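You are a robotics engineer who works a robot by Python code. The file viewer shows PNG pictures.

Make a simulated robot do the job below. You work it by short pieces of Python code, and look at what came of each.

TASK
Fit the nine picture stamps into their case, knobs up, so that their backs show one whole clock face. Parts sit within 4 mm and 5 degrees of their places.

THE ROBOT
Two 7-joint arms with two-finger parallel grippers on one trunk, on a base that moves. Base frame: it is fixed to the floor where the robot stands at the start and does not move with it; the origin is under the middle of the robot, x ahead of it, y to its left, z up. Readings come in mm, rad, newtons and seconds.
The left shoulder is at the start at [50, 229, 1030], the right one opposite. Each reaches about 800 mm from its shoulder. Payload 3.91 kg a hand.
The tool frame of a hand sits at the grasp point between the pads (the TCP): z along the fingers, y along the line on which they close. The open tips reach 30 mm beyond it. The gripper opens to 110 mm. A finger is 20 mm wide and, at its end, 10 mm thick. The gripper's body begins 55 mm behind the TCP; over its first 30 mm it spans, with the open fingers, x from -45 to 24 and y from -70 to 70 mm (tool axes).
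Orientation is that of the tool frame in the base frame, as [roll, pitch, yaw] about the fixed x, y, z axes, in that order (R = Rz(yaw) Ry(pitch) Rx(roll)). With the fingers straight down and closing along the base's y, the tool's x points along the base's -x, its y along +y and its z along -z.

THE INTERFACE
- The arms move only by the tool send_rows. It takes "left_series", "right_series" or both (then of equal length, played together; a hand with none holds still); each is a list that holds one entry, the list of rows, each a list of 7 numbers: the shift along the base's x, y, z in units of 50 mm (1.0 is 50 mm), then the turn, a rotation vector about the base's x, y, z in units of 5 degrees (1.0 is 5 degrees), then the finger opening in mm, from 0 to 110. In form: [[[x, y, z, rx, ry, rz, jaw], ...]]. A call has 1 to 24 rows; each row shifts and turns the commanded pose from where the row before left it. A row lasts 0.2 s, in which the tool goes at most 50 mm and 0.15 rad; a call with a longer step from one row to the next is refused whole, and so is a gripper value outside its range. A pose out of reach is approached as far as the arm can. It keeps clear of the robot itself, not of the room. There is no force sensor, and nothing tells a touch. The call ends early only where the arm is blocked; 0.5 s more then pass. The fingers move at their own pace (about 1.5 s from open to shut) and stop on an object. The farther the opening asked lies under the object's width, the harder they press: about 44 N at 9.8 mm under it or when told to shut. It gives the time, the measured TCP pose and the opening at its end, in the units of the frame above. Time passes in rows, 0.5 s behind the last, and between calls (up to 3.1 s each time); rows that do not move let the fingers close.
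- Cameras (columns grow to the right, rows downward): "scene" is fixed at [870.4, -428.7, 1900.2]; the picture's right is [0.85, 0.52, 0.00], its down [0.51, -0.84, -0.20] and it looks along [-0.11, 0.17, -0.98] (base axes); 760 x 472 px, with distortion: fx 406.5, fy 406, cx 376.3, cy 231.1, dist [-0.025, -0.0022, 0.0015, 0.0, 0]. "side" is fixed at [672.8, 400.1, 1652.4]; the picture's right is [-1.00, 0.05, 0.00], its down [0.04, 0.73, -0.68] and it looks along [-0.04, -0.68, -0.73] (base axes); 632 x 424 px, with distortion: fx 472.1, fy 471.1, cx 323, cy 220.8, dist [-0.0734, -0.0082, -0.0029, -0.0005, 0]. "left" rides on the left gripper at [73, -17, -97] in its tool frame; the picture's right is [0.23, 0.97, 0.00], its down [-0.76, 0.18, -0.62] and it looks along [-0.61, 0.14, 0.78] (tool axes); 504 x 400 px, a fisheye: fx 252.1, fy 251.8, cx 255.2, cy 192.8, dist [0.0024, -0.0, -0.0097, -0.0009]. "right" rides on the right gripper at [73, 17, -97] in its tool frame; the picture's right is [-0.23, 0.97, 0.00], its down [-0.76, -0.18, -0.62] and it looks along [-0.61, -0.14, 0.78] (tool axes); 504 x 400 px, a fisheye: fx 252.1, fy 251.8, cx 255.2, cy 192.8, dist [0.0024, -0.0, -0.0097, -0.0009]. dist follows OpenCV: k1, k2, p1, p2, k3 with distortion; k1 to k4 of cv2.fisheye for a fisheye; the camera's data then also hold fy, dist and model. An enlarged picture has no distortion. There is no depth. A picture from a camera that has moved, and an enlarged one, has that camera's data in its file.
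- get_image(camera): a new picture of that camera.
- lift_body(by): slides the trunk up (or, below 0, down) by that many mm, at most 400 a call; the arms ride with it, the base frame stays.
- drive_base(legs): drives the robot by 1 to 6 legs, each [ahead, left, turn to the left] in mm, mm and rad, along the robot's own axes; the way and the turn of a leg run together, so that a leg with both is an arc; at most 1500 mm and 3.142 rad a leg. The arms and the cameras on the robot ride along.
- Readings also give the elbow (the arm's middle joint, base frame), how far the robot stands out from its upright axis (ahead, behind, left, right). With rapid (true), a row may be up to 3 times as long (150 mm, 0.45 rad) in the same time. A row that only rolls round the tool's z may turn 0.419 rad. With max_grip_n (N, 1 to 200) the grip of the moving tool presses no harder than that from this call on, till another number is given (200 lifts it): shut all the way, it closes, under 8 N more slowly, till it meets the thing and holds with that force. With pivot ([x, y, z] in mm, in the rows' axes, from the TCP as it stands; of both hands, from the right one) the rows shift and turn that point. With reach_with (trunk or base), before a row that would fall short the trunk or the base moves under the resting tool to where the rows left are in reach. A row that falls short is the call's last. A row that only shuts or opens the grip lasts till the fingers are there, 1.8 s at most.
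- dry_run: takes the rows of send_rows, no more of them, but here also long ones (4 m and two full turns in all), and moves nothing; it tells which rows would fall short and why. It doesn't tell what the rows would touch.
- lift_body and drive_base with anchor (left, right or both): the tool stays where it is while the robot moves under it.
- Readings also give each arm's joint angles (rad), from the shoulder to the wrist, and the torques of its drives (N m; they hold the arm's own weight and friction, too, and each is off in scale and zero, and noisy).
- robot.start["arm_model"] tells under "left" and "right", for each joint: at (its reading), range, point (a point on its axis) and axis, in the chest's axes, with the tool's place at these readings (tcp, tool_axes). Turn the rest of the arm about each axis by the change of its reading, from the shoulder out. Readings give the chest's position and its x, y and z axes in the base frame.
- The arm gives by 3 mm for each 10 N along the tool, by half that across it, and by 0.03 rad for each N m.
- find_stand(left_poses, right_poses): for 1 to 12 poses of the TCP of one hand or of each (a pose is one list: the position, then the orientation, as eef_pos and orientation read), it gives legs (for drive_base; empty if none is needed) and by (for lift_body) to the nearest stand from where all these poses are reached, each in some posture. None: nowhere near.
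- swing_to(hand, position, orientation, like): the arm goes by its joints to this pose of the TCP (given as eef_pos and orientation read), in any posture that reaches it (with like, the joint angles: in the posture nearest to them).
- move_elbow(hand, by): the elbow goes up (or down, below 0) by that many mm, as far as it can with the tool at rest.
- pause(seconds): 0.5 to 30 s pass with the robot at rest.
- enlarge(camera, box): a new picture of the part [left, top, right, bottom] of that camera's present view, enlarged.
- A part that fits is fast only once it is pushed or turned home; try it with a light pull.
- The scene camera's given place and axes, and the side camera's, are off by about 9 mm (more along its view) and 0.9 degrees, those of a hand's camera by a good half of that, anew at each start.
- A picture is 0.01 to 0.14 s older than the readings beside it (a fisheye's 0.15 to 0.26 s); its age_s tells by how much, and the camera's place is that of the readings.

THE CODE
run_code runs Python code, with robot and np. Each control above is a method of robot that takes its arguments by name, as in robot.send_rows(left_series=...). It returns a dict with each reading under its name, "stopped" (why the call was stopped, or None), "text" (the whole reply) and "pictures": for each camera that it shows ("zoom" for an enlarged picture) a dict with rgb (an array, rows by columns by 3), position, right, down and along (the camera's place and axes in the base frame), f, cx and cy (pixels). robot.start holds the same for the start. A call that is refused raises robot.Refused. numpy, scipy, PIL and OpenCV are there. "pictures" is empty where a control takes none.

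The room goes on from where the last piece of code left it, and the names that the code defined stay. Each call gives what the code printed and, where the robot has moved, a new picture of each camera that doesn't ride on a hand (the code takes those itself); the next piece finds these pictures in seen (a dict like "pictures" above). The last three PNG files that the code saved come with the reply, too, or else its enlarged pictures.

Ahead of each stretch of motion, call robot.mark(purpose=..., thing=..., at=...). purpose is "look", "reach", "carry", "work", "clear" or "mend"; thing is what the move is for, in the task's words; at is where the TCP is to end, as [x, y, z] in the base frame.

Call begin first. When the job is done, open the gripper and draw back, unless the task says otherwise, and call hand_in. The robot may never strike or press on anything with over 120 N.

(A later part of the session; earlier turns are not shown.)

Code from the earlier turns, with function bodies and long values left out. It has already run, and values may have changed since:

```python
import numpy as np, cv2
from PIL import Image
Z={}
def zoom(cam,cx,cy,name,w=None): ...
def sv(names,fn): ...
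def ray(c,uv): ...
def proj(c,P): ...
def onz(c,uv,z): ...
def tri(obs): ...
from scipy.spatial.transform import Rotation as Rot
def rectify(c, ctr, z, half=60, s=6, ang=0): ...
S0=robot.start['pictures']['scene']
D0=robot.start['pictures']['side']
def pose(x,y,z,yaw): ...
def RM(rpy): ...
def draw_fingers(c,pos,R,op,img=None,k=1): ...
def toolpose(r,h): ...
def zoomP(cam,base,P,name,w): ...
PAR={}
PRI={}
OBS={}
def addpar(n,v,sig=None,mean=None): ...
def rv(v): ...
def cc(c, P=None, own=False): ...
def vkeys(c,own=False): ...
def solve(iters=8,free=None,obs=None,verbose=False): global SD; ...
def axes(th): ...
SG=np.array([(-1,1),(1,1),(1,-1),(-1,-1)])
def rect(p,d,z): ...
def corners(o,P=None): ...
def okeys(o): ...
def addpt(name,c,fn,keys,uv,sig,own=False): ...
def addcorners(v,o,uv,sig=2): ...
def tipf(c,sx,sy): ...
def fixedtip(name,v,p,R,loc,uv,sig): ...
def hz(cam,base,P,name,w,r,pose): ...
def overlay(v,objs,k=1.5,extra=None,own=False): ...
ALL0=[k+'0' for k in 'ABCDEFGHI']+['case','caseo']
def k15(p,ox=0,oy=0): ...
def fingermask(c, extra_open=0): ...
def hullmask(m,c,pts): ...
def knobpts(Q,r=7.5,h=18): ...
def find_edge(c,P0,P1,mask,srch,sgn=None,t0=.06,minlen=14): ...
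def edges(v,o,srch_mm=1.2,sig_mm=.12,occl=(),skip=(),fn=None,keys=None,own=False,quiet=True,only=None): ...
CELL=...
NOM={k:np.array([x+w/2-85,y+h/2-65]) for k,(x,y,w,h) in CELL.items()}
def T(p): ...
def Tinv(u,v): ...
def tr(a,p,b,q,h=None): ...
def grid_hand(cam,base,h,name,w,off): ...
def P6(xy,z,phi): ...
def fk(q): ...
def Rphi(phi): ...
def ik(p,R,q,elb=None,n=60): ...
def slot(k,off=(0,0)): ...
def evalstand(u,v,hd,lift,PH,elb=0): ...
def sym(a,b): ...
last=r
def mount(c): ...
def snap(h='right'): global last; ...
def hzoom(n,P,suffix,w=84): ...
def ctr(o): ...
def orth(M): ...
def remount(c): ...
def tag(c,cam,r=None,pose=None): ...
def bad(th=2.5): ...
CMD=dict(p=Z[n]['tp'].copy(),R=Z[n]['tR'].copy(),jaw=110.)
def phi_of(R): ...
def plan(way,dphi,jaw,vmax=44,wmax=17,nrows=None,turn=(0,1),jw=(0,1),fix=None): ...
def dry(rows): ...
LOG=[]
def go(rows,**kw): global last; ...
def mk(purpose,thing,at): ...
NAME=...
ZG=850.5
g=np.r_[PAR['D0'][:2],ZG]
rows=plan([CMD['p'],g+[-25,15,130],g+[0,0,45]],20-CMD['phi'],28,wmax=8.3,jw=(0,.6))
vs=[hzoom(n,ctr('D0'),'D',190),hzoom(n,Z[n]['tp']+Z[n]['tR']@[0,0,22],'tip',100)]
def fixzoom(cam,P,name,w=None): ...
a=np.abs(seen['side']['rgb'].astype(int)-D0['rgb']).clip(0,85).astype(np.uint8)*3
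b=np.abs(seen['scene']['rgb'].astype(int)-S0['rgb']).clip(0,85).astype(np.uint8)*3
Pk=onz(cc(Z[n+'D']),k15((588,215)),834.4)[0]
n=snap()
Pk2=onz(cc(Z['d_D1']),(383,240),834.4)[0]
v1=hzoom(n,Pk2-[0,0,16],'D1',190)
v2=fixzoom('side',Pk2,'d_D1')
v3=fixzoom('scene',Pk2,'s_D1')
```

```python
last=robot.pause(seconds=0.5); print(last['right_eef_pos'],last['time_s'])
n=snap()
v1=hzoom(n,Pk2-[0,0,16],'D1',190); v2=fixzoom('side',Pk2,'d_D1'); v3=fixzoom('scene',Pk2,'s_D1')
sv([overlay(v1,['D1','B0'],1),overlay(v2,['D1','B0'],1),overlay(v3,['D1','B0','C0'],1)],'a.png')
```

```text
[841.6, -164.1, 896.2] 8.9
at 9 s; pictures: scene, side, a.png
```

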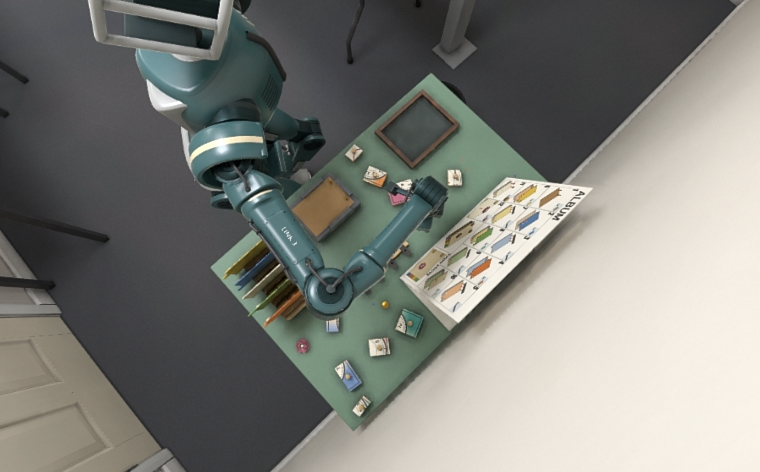

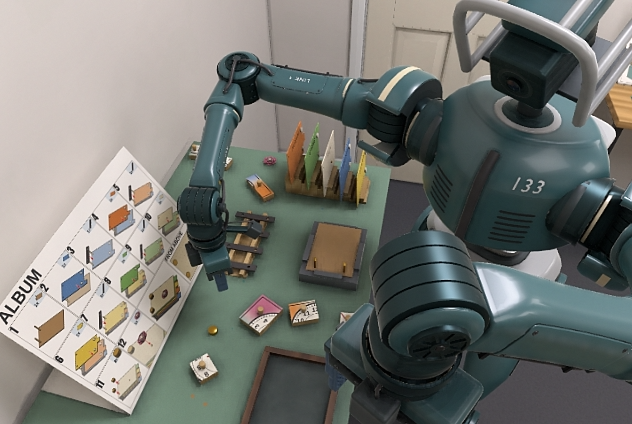

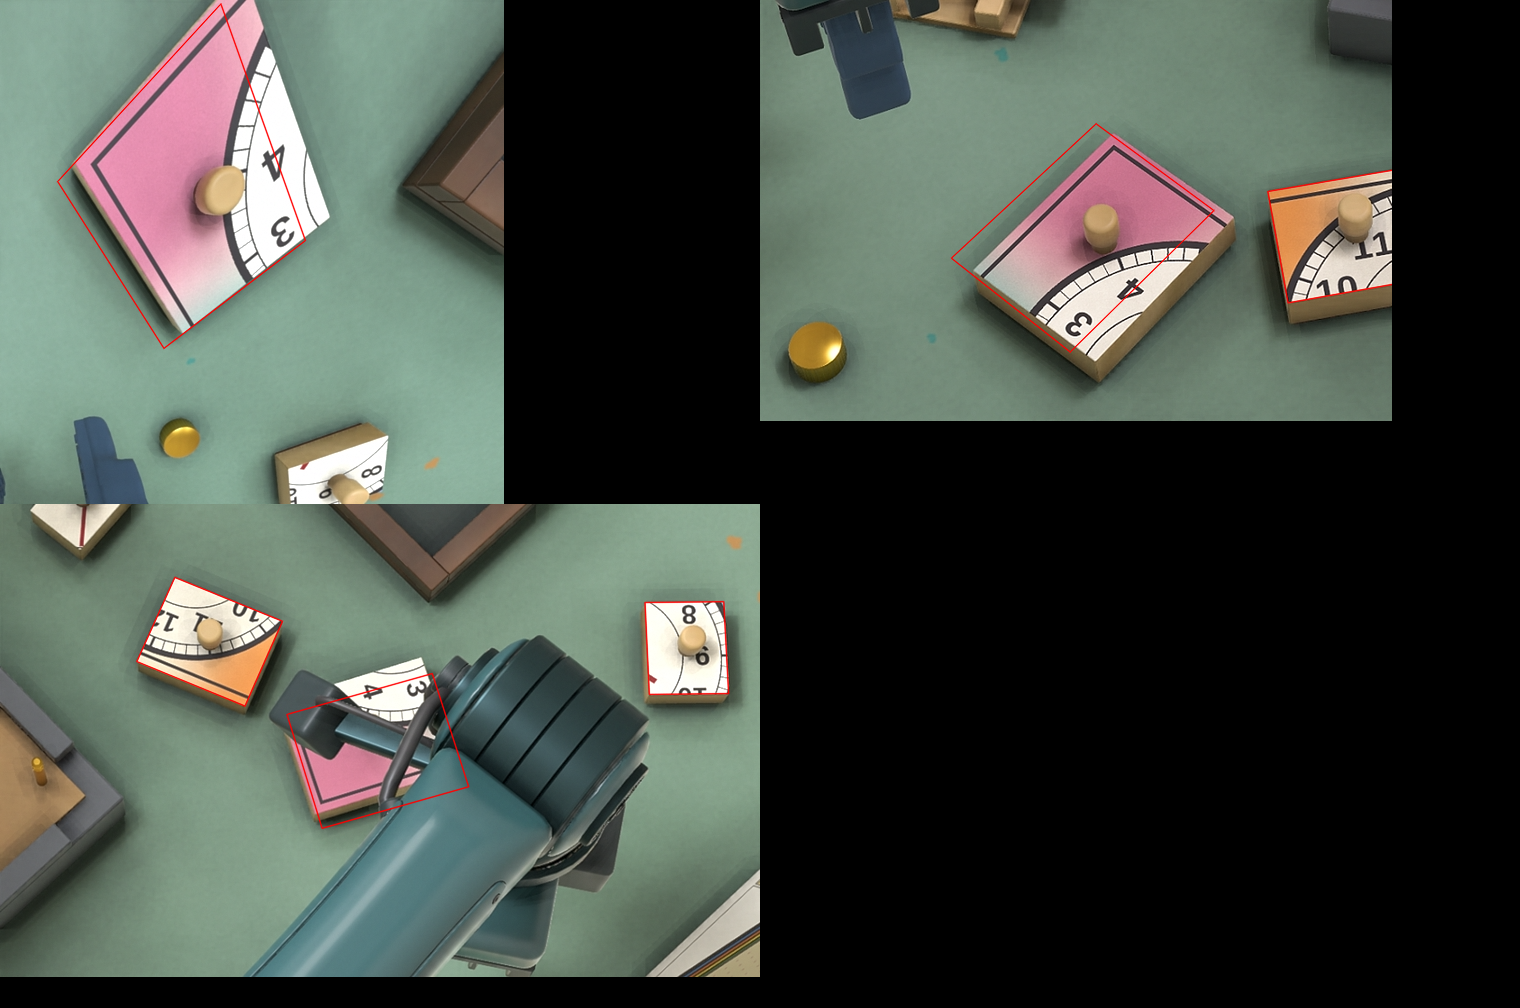

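```python
Pk3=onz(cc(Z['d_D1']),(341,220),834.4)[0]; PAR['D1'][:2]=Pk3[:2]; print(Pk3)
for v,sx,sy,uv in [('r2tip',1,-1,(154,262)),('r2tip',1,1,(539,180)),('r2tip',-1,-1,(225,467))]:
    addpt(f'tip{v}{sx}{sy}',Z[v],tipf(Z[v],sx,sy),['tip'],k15(uv),2.5,own=True)
vD=hzoom(n,ctr('D1')+[-8,0,0],'D1',200); vC=hzoom(n,ctr('C0'),'C',84); vK=hzoom(n,corners('case')[1],'K',110)
for it in range(2):
    s_=2.5 if it==0 else .8
    edges('d_D1','D1',s_); edges(vD,'D1',s_); edges(vC,'C0',s_)
    if it: edges(vK,'case',1);edges(vK,'caseo',1)
    print(solve(5))
def show(*ks):
    for p_ in ks: print(' ',p_,PAR[p_],SD.get(p_))
show('D1','cam_right','ztop','zrim','tip','case','dim_case',Z[n]['pose']); bad()
sv([overlay(v,['D1','C0','case','caseo'],1) for v in(vD,vC,vK,'d_D1')],'a.png')
```

```text
[ 760.895 -114.857  834.4  ]
94.25146878442918
78.04144606507985
  D1 [ 761.73  -115.728    0.857] [0.363 0.308 0.002]
  cam_right [-2.51  -2.138  5.633 -0.006  0.005  0.004] [0.17  0.249 0.53  0.001 0.001 0.001]
  ztop [818.108] [0.56]
  zrim [820.152] [0.563]
  tip [ 9.768  0.723 29.96 ] [0.106 0.17  0.29 ]
  case [701.908  73.515  -0.263] [0.357 0.314 0.001]
  dim_case [170.798 130.837] [0.161 0.116]
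  pr4 [-0.542 -0.098 -0.37   0.     0.001  0.   ] [0.285 0.324 0.293 0.001 0.001 0.001]
  res e_l0_case_case_1 [3.1 0.4]
at 9 s; pictures: a.png
```

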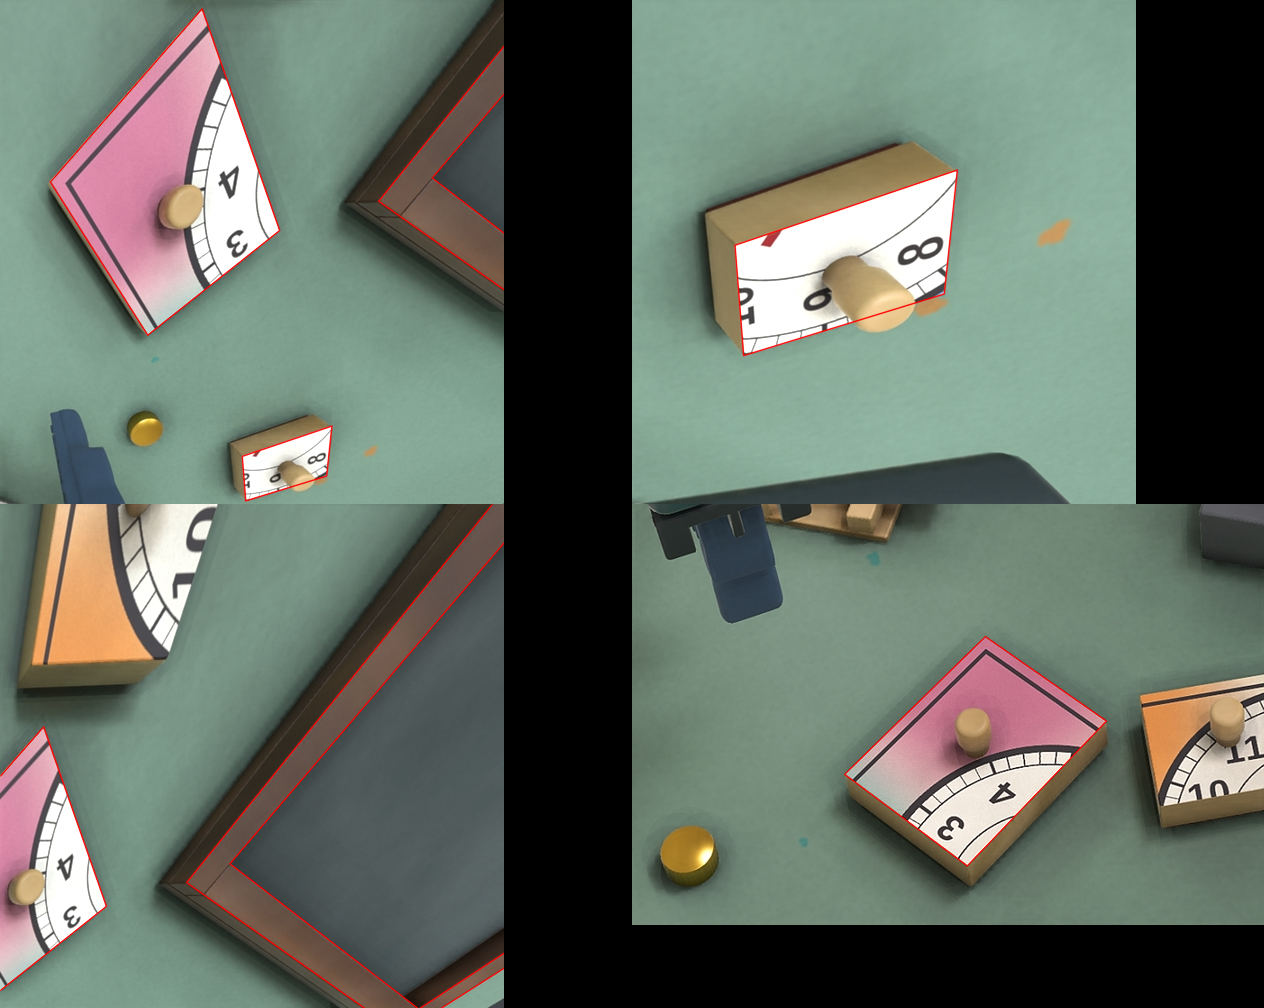

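```python
def truepose(n):
    c=Z[n]; e=PAR[c['pose']]; return c['tp']+e[:3],rv(e[3:])@c['tR']
OFF=truepose(n)[0]-CMD['p']; print(OFF)
# side face of the case, to read the floor's thickness
Q=corners('caseo'); c=cc(Z[vK]); s_=np.linspace(0,60,480); zz=np.linspace(825,795,240)
d=(Q[2]-Q[1])/np.linalg.norm(Q[2]-Q[1]); Pg=Q[1]+s_[None,:,None]*d+np.zeros((240,1,1)); Pg[...,2]=zz[:,None]
uv=proj(c,Pg.reshape(-1,3)).astype(np.float32).reshape(240,480,2); im=cv2.remap(c['rgb'],uv[...,0],uv[...,1],cv2.INTER_CUBIC)
prof=im[:,60:].mean((1,2)); print([(round(z,1),round(p)) for z,p in zip(zz[::4],prof[::4])])
g=np.r_[PAR['D1'][:2],850.8]-OFF
rows=plan([CMD['p'],g+[22,-13,38],g+[0,0,20],g],0,28,vmax=30); print(len(rows))
mk('reach',NAME['D'],g); r=go(rows)
n=snap(); vD=hzoom(n,ctr('D1'),'D',210); v2=fixzoom('side',ctr('D1'),'d_t')
sv([overlay(vD,['D1']),overlay(v2,['D1'],1.5)],'a.png')
```

```text
[-0.122  0.64   0.937]
[(np.float64(825.0), 87), (np.float64(824.5), 87), (np.float64(824.0), 87), (np.float64(823.5), 87), (np.float64(823.0), 87), (np.float64(822.5), 87), (np.float64(822.0), 86), (np.float64(821.5), 87), (np.float64(821.0), 94), (np.float64(820.5), 88), (np.float64(820.0), 65), (np.float64(819.5), 50), (np.float64(819.0), 44), (np.float64(818.5), 43), (np.float64(818.0), 43), (np.float64(817.5), 43), (np.float64(817.0), 42), (np.float64(816.5), 42), (np.float64(816.0), 42), (np.float64(815.5), 42), (np.float64(815.0), 42), (np.float64(814.5), 42), (np.float64(814.0), 42), (np.float64(813.5), 42), (np.float64(812.9), 42), (np.float64(812.4), 42), (np.float64(811.9), 42), (np.float64(811.4), 42), (np.float64(810.9), 41), (np.float64(810.4), 43), (np.float64(809.9), 54), (np.float64(809.4), 57), (np.float64(808.9), 47), (np.float64(808.4), 43), (np.float64(807.9), 44), (np.float64(807.4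), 43), (np.float64(806.9), 41), (np.float64(806.4), 40), (np.float64(805.9), 39), (np.float64(805.4), 37), (np.float64(804.9), 36), (np.float64(804.4), 34), (np.float64(803.9), 32), (np.float64(803.4), 31), (np.float64(802.9), 37), (np.float64(802.4), 45), (np.float64(801.9), 50), (np.float64(801.4), 55), (np.float64(800.9), 63), (np.float64(800.4), 69), (np.float64(799.9), 73), (np.float64(799.4), 76), (np.float64(798.9), 78), (np.float64(798.4), 80), (np.float64(797.9), 81), (np.float64(797.4), 82), (np.float64(796.9), 83), (np.float64(796.4), 84), (np.float64(795.9), 86), (np.float64(795.4), 88)]
6
t 10.4 tcp [ 762.4 -115.5  850.1] minus cmd [0.55 0.87 0.24] rot err [ 0.18 -0.01 -0.08] phi 20.0 open 27.6 
  q [  91.   60. -112.  115.  -99.   70.  -98.] elbow [588. 320.] 1144.9 chest z 1151.0 tq [9.88, 1.12, 5.3, 1.2, -0.02, -0.14, -0.04]
at 10 s; pictures: scene, side, a.png
```

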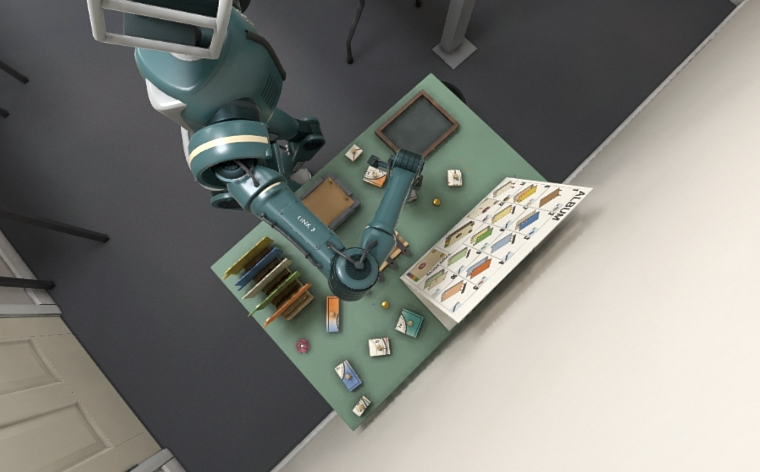

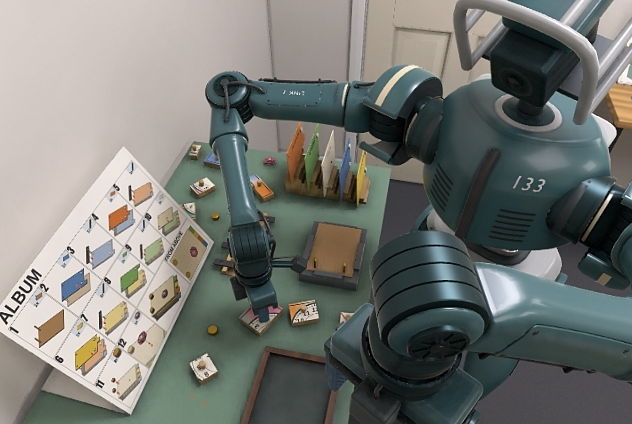

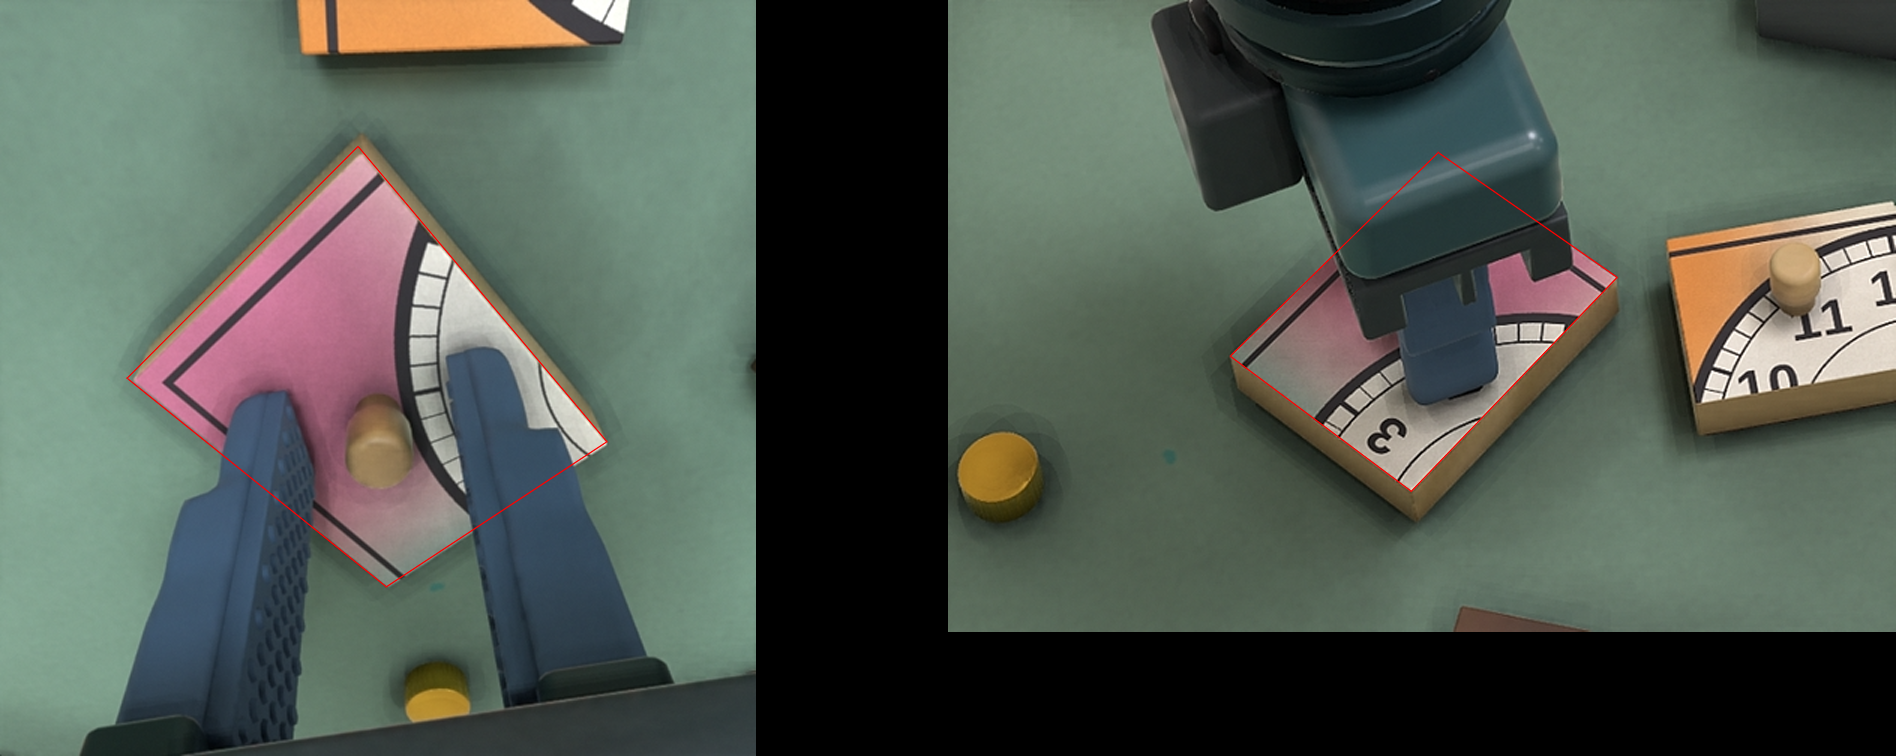

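```python
def sideprof(v,o,e,s0=.15,s1=.85):
    Q=corners(o); c=cc(Z[v]); s_=np.linspace(s0,s1,500); zz=np.linspace(825,795,240)
    Pg=Q[e]+s_[None,:,None]*(Q[(e+1)%4]-Q[e])+np.zeros((240,1,1)); Pg[...,2]=zz[:,None]
    uv=proj(c,Pg.reshape(-1,3)).astype(np.float32).reshape(240,500,2); im=cv2.remap(c['rgb'],uv[...,0],uv[...,1],cv2.INTER_CUBIC)
    im=(255*(im/255.)**.55).astype(np.uint8)
    for z in range(800,825,5): cv2.putText(im,str(z),(2,int((825-z)*8)+4),0,.45,(255,255,0),1); cv2.line(im,(35,int((825-z)*8)),(55,int((825-z)*8)),(255,255,0),1)
    cv2.putText(im,f'{v} {o} {e}',(200,15),0,.5,(255,255,255),1)
    return im
ims=[sideprof('s_case6','case',3),sideprof('s_case6','case',2),sideprof('d_case','case',1),sideprof('l0_case','case',0),sideprof('lf1','case',0,.65,1),sideprof('r1case','case',3),sideprof('r4K','case',0,.2,.9),sideprof('r4K','caseo',1,0,.5),sideprof('r4C','C0',1)]
Image.fromarray(np.vstack([np.hstack(ims[i:i+3]) for i in(0,3,6)])).save('a.png')
```

```text
at 10 s; pictures: a.png
```

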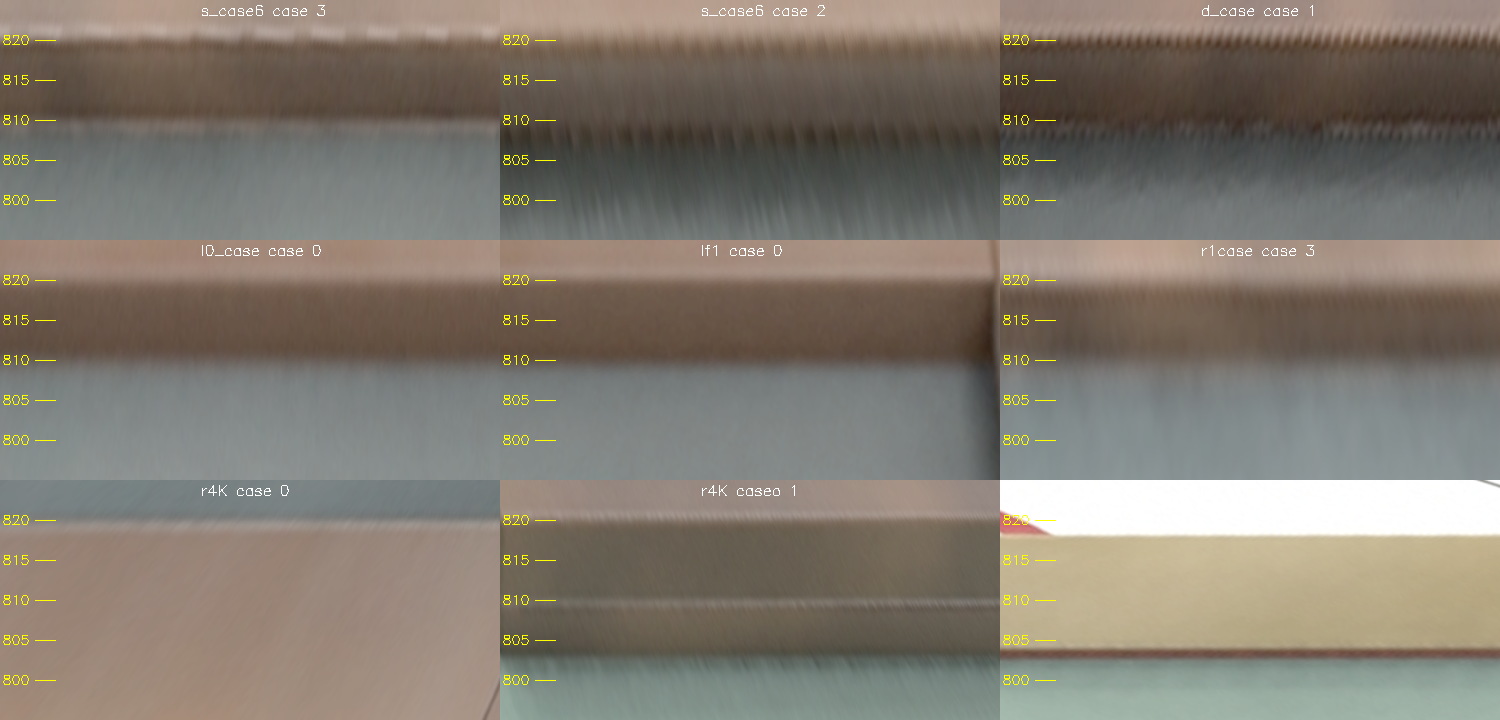

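View /workdir/runs/start0/a.png

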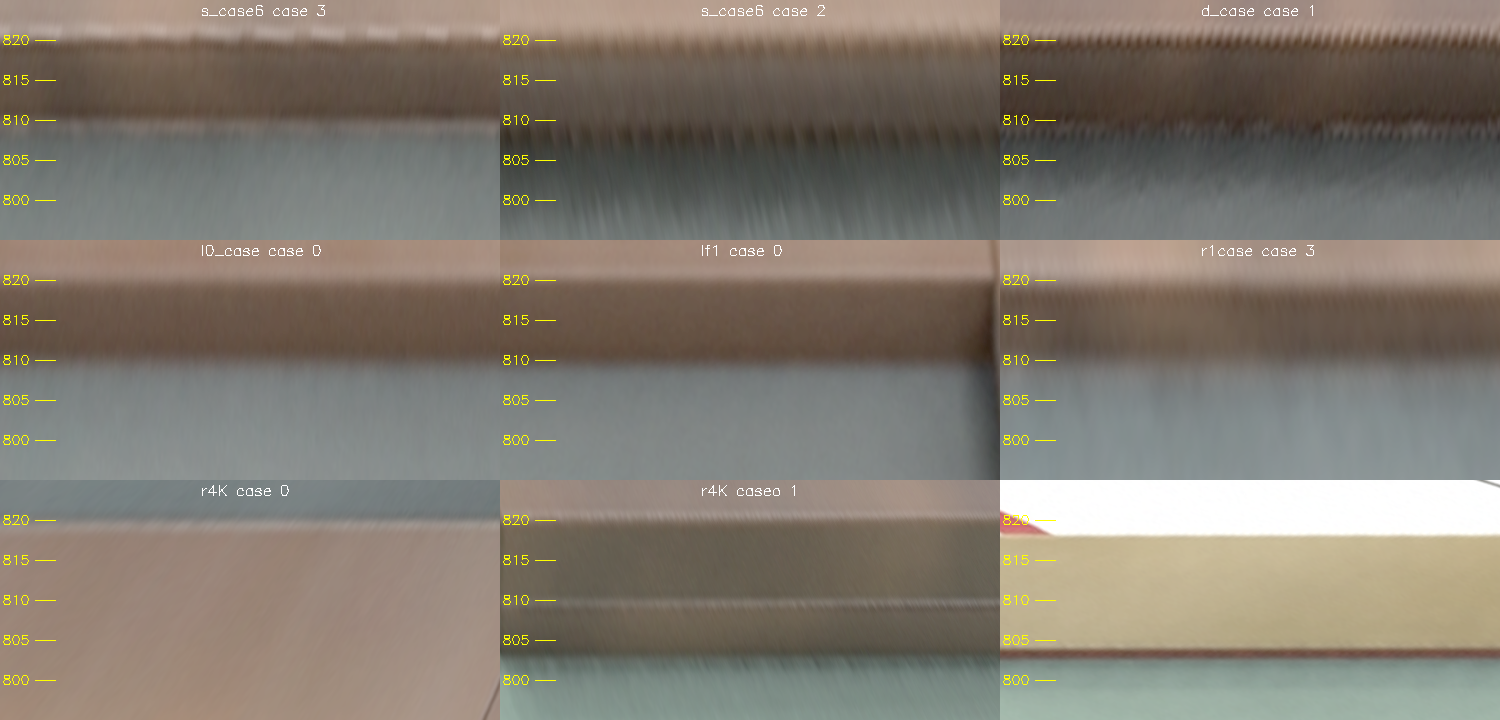

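```python
addpar('floor',8,.6)
_fe=find_edge
import inspect
def find_edge(c,P0,P1,mask,srch,sgn=None,t0=.06,minlen=14):
    a,b=proj(c,[P0,P1]); L=np.linalg.norm(b-a)
    if not np.isfinite(L) or L<10 or L>2e4: return None
    d=(b-a)/L; n=np.array([-d[1],d[0]]); H,W=mask.shape
    t=np.linspace(t0,1-t0,int(min(L,3000)/1.5)); pts=a+t[:,None]*(b-a)
    ok=np.ones(len(t),bool)
    for o in(-srch-2,0,srch+2):
        q=pts+o*n; ins=(q[:,0]>1)&(q[:,0]<W-2)&(q[:,1]>1)&(q[:,1]<H-2)
        ok&=ins; ok[ins]&=mask[q[ins,1].round().astype(int),q[ins,0].round().astype(int)]==0
    if ok.sum()*1.5<minlen: return None
    t=t[ok];pts=pts[ok]
    offs=np.arange(-srch-1,srch+1.01,.25); Q=pts[:,None,:]+offs[None,:,None]*n
    if 'g' not in c['_raw']: c['_raw']['g']=cv2.GaussianBlur(c['rgb'].astype(np.float32),(0,0),.8)
    I=cv2.remap(c['_raw']['g'],Q[...,0].astype(np.float32),Q[...,1].astype(np.float32),cv2.INTER_LINEAR)
    dI=I[:,4:]-I[:,:-4]; G=np.linalg.norm(dI,axis=2); og=offs[2:-2]
    if c.get('_ctr') is not None:   # a stamp's back is brighter than what lies outside it
        so=np.sign((a-proj(c,c['_ctr'])[0])@n); fall=-so*dI.sum(2)/np.sqrt(3)/(G+1e-6); G=G*np.clip(.8+.7*fall,.12,1)
    G=np.sqrt(G+1)
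    s=(t-t[0])/max(t[-1]-t[0],1e-6); best=(-1,0,0); N=len(og); rows=np.arange(len(t)); stp=max(1,int(srch/3))
    for i in range(0,N,stp):
        for j in range(0,N,stp):
            v=G[rows,np.round(i+(j-i)*s).astype(int)].mean()*(1-.25*((og[i]+og[j])/2/srch)**2)
            if v>best[0]: best=(v,i,j)
    i0=best[1]+(best[2]-best[1])*s; e=[];w=[]; gm=np.median(G.max(1)**2)
    for r_ in rows:
        lo=int(max(round(i0[r_])-7,0));hi=int(min(round(i0[r_])+8,N)); g=G[r_,lo:hi]**2; m=g.argmax()
        gg=np.clip(g-.6*g[m],0,None); e.append((gg*og[lo:hi]).sum()/gg.sum()); w.append(min(g[m],gm))
    e=np.array(e);w=np.array(w);A=np.c_[1-s,s];ww=w.copy()
    for it in range(6):
        x=np.linalg.lstsq(A*np.sqrt(ww)[:,None],e*np.sqrt(ww),rcond=None)[0]; r_=e-A@x; ww=w/(1+(r_/.4)**2)
    return dict(uv=np.array([pts[0]+x[0]*n,pts[-1]+x[1]*n]),off=x,mad=np.median(np.abs(r_)),g=np.median(w),len=len(t)*1.5)
_edges=edges
def edges(v,o,*a,**kw):
    Z[v]['_ctr']=None if o.startswith('case') else (kw['fn'](PAR) if kw.get('fn') else corners(o)).mean(0)
    return _edges(v,o,*a,**kw)
HR0={}
def heldpose(k,P=None):
    P=PAR if P is None else P; h=P[k+'h']; return h[:3],rv(h[3:])@HR0[k]   # columns: right, up, normal (tool axes)
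def heldc(k,p,R,P=None):
    P=PAR if P is None else P; t,M=heldpose(k,P); d=P['dim_'+k]
    return p+(t+np.c_[SG*d/2,np.zeros(4)]@M.T)@R.T
def held_edges(v,k,s):
    c=Z[v]; edges(v,k+'h',s,fn=lambda P:heldc(k,c['tp'],c['tR'],P),keys=[k+'h','dim_'+k],own=True)
def box(Q,h=16,m=.6):
    c=Q.mean(0); Q=Q+(Q-c)/np.linalg.norm(Q-c,axis=1,keepdims=True)*m; return np.vstack([Q,Q-[0,0,h]])
def ground(n,o,v=None,w=210):
    v=v or hzoom(n,ctr(o),o,w)
    for s in(1.6,.7): edges(v,o,s); solve(3,free=[o,Z[n]['pose']])
    return v
def grasp(k,o):
    global n
    go([[0,0,0,0,0,0,0]],max_grip_n=25)
    assert 8<last['right_opening']<15
    n=snap(); p,R=truepose(n); rt,up=axes(PAR[o][2]); HR0[k]=R.T@np.stack([rt,up,[0,0,1]],1)
    t=R.T@(ctr(o)-p); addpar(k+'h',[t[0],0,t[2],0,0,0],[1.5,1,.6,.01,.015,.05])
    v=hzoom(n,ctr(o),'h',215 if max(CELL[k][2:])<80 else 250)
    for s in(2,.7): held_edges(v,k,s); solve(4,free=[k+'h'])
    show(k+'h'); return v
def hoverpose(k,off,zb):
    """TCP and yaw change that put the held stamp at its slot + off, with its bottom at zb"""
    t,M=heldpose(k); p,R=truepose(n); up=R@M[:,1]
    d=(np.degrees(PAR['case'][2]-np.arctan2(up[1],up[0]))+180)%360-180
    R2=rv([0,0,np.radians(d)])@R
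    return np.r_[slot(k,off),zb+16]-R2@t,d
def hold(k=1): return [[0,0,0,0,0,0,CMD['jaw']]]*k
ground(n,'D1',vD); solve(3); show('cam_right','ztop',Z[n]['pose'])
v=grasp('D','D1')
Z['t1']=Z[overlay(v,[heldc('D',*truepose(n))])]
OFF=truepose(n)[0]-CMD['p']
h,d=hoverpose('D',(-2,2),828); print(h,d,OFF); h=h-OFF
p0=CMD['p']; rows=plan([p0,p0+[0,0,30],(p0+h)/2*[1,1,0]+[0,0,910],h+[0,0,14],h],d,0,vmax=32,wmax=8.3,turn=(.14,.9))
rows=np.vstack([rows,hold()]); print(len(rows),dry(rows))
mk('carry',NAME['D'],h-[0,0,18]); go(rows)
n=snap(); vh=hzoom(n,heldc('D',*truepose(n)).mean(0),'h',230)
Z['t_full']=dict(rgb=cv2.resize(Z[n]['rgb'],None,fx=1.5,fy=1.5))
sv(['t1',overlay(vh,[heldc('D',*truepose(n)),'case','caseo']),'t_full'],'a.png')
```

```text
cam_right [-2.531 -2.144  5.503 -0.007  0.005  0.004] [0.165 0.246 0.526 0.001 0.001 0.001]
  ztop [817.92] [0.542]
  pr5 [-0.5   -0.392  0.373 -0.     0.     0.   ] [0.247 0.243 0.277 0.001 0.001 0.001]
t 11.8 tcp [ 762.4 -115.5  850. ] minus cmd [0.55 0.87 0.14] rot err [ 0.18 -0.01 -0.08] phi 20.0 open 10.9 
  q [  91.   60. -112.  115.  -99.   70.  -98.] elbow [588. 320.] 1144.9 chest z 1151.0 tq [10.1, 0.88, 5.33, 0.89, 0.09, -0.13, -0.01]
  Dh [-0.267 -0.022 32.225 -0.003 -0.001 -0.003] [0.161 0.101 0.264 0.005 0.01  0.003]
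[661.751  28.72  876.225] -64.32791717446075 [0.53  0.957 0.046]
14 every row is in reach
t 14.7 tcp [661.7  28.7 876.3] minus cmd [0.48 0.94 0.12] rot err [-0.14  0.12  0.18] phi -44.3 open 10.9 
  q [  90.   30. -106.  105.  -94.   75.  -16.] elbow [434. 266.] 1145.5 chest z 1152.5 tq [13.59, 1.12, 5.9, 0.76, -0.02, -0.16, -0.04]
at 15 s; pictures: scene, side, a.png
```

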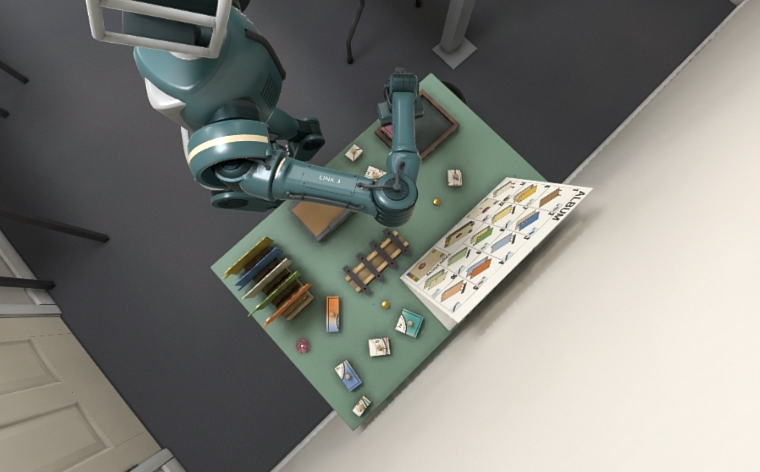

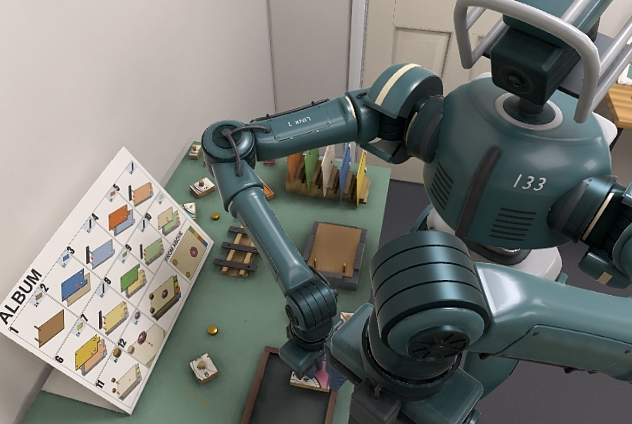

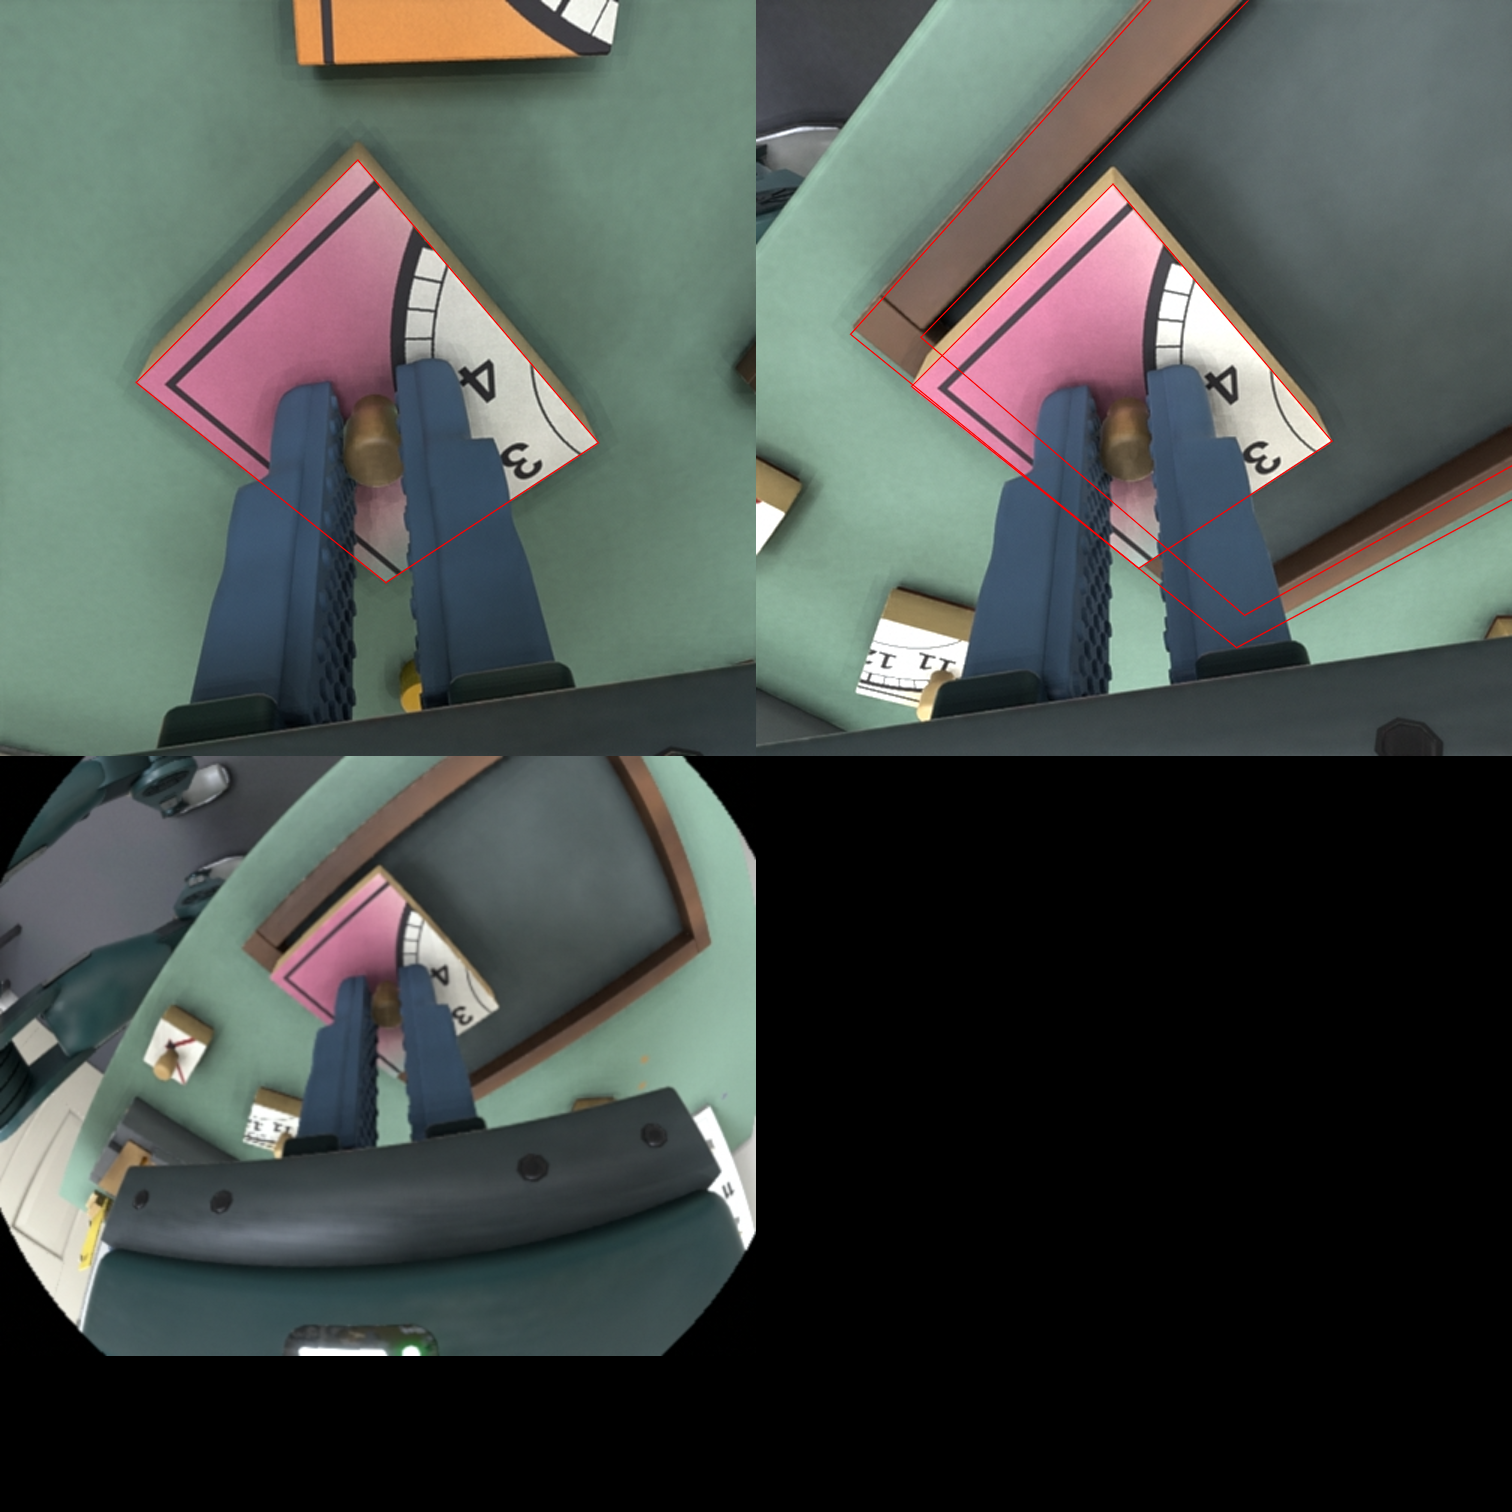

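```python
PLACED=[]
def incase(Q):
    rt,up=axes(PAR['case'][2]); d=Q-np.r_[PAR['case'][:2],0]; return np.c_[d@rt,d@up,Q[:,2]]
def report(k,Q):
    q=incase(Q); u=(q[0]+q[1]-q[2]-q[3])/2; ang=-np.degrees(np.arctan2(u[0],u[1]))
    with np.printoptions(precision=2):
        print(f'  {k}: off',q.mean(0)[:2]-NOM[k],f'angle {ang:.2f}','z',q[:,2])
    return q.mean(0)[:2]-NOM[k],ang
def inview(n,P,marg=12):
    uv=proj(cc(Z[n]),P)[0]; return marg<uv[0]<504-marg and marg<uv[1]<290 and np.hypot(uv[0]-255,uv[1]-193)<255
def measure(k=None,placed=True,s0=1.3):
    """all that the present hand picture shows of the case, the placed stamps and the held stamp k"""
    vs=[]; p,R=truepose(n)
    if k: vs.append(hzoom(n,heldc(k,p,R).mean(0),'h',215 if max(CELL[k][2:])<80 else 250))
    Q=corners('case'); cand=list(Q)+[ctr(j+'p') for j in PLACED]+list((Q+np.roll(Q,1,0))/2); used=[proj(cc(Z[n]),heldc(k,p,R).mean(0))[0]] if k else []
    for i,P in enumerate(cand):
        uv=proj(cc(Z[n]),P)[0]
        if inview(n,P) and all(np.abs(uv-u).max()>65 for u in used): used.append(uv); vs.append(hzoom(n,P,f'c{i}',170))
    for s in(s0,.6):
        p,R=truepose(n); occ={j:[box(corners(j+'p')),knobpts(corners(j+'p'))] for j in PLACED}
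        hb=[box(heldc(k,p,R))] if k else []
        for v in vs:
            if k and v==vs[0]: held_edges(v,k,s)
            allo=hb+[b for j in PLACED for b in occ[j]]
            for o in('case','caseo'): edges(v,o,s,sig_mm=.18,occl=allo)
            if placed:
                for j in PLACED: edges(v,j+'p',min(s,.9),occl=hb+[occ[i][1] for i in PLACED if i!=j])
        solve(3,free=[Z[n]['pose']]+([k+'h'] if k else [])+[j+'p' for j in PLACED])
    solve(2)
    for n_,o in OBS.items():
        if n_.startswith('e_'+n):
            r=o['f'](PAR)
            if np.abs(r).max()>3: print('  res',n_,np.round(r,1))
    print('  edges used',sum(n_.startswith('e_'+n) for n_ in OBS),'pose corr',PAR[Z[n]['pose']][:3],np.degrees(PAR[Z[n]['pose']][3:]),'sd',SD[Z[n]['pose']][:3])
    if k: show(k+'h'); report(k,heldc(k,*truepose(n)))
    return vs
def objs(k=None): return ['case','caseo']+[j+'p' for j in PLACED]+([heldc(k,*truepose(n))] if k else [])
vs=measure('D'); show('cam_right','case','dim_case','zrim','ztop','wall')
sv([overlay(v,objs('D')) for v in vs[:4]],'a.png')
```

```text
edges used 32 pose corr [ 0.425 -0.156  1.659] [ 0.014 -0.025 -0.029] sd [0.227 0.27  0.221]
  Dh [-0.225 -0.033 32.058 -0.004 -0.001 -0.005] [0.24  0.131 0.392 0.004 0.009 0.002]
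  D: off [-2.03  1.82] angle 0.39 z [846.15 846.14 846.13 846.13]
  cam_right [-2.529 -1.999  5.304 -0.006  0.005  0.004] [0.155 0.22  0.39  0.001 0.001 0.001]
  case [701.87   73.913  -0.262] [0.274 0.226 0.001]
  dim_case [170.96  130.856] [0.141 0.106]
  zrim [819.473] [0.424]
  ztop [817.45] [0.42]
  wall [11.625] [0.04]
at 15 s; pictures: a.png
```

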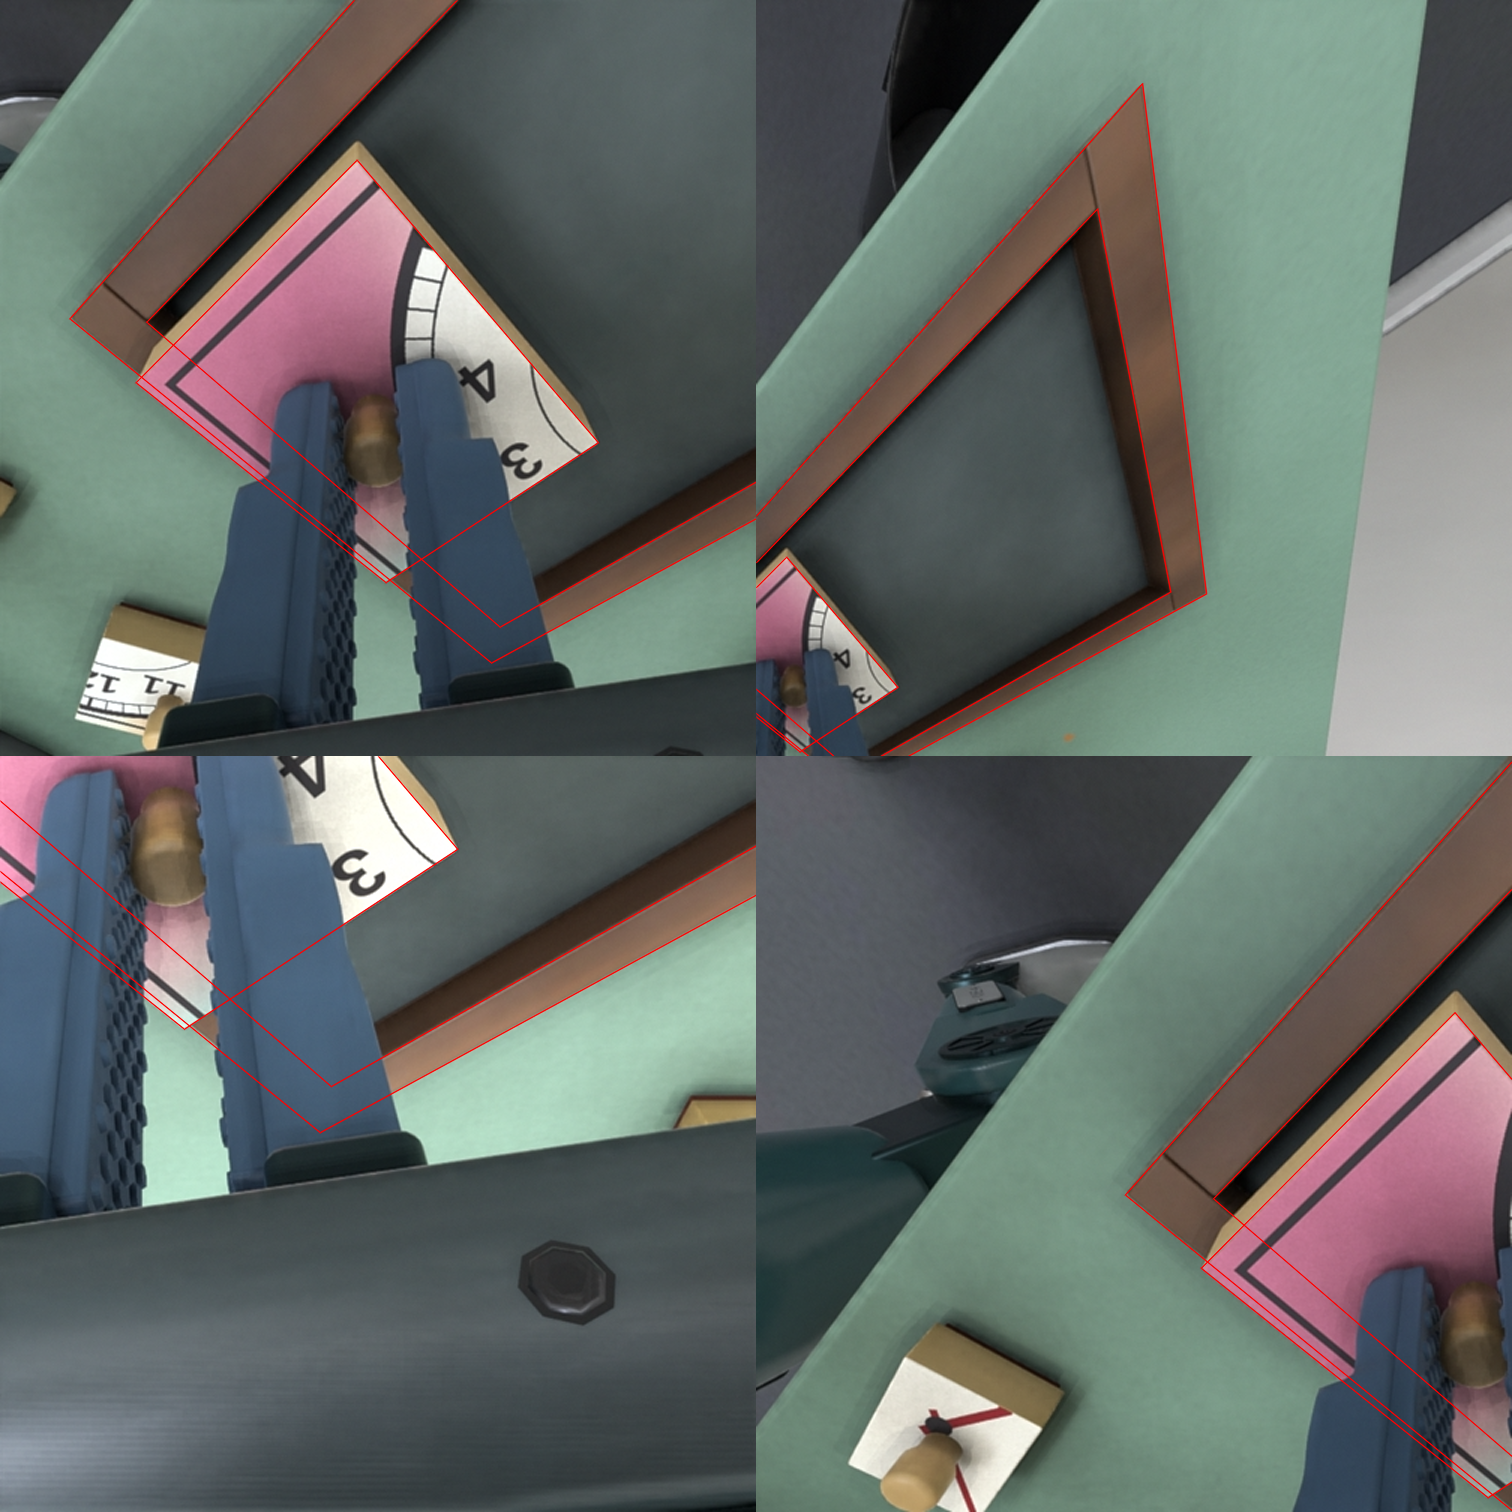

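```python
n_old=n; print(truepose(n)[0]-CMD['p'],Z[n]['age_s'])
last=robot.pause(seconds=0.5); print(last['right_eef_pos'])
n=snap(); vs=measure('D'); print(truepose(n)[0]-CMD['p'],truepose(n)[0]-truepose(n_old)[0],Z[n]['age_s'])
show('cam_right','case','dim_case','zrim','ztop','wall')
print({k_:(PAR[k_][:3].round(2)) for k_ in PAR if k_.startswith('p')})
```

```text
[0.335 1.24  2.015] 0.17
[661.7, 28.7, 876.7]
  edges used 32 pose corr [ 0.309 -0.323 -0.25 ] [-0.014 -0.004 -0.024] sd [0.204 0.23  0.199]
  Dh [-0.277 -0.032 32.098 -0.005  0.001 -0.005] [0.223 0.123 0.38  0.004 0.008 0.002]
  D: off [-1.78  1.87] angle 0.49 z [844.63 844.45 844.56 844.75]
[0.268 1.066 0.517] [ 0.009 -0.321 -1.573] 0.179
  cam_right [-2.517 -2.004  5.411 -0.006  0.005  0.004] [0.149 0.215 0.374 0.001 0.001 0.001]
  case [701.828  74.038  -0.262] [0.247 0.204 0.001]
  dim_case [170.996 130.823] [0.135 0.102]
  zrim [819.439] [0.404]
  ztop [817.409] [0.401]
  wall [11.646] [0.036]
{'pR0': array([ 0.38, -0.03, -0.32]), 'pL0': array([-0.29,  0.04, -0.26]), 'pr1': array([0.25, 0.37, 0.1 ]), 'pr2': array([0., 0., 0.]), 'pr3': array([0., 0., 0.]), 'pr4': array([-0.32,  0.15, -0.93]), 'pr5': array([-0.69, -0.27, -0.07]), 'pr6': array([0., 0., 0.]), 'pr7': array([ 0.35, -0.01,  1.73]), 'pr8': array([ 0.31, -0.32, -0.25])}
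at 15 s; pictures: scene, side, 127_zoom.png, 128_zoom.png, 129_zoom.png
```

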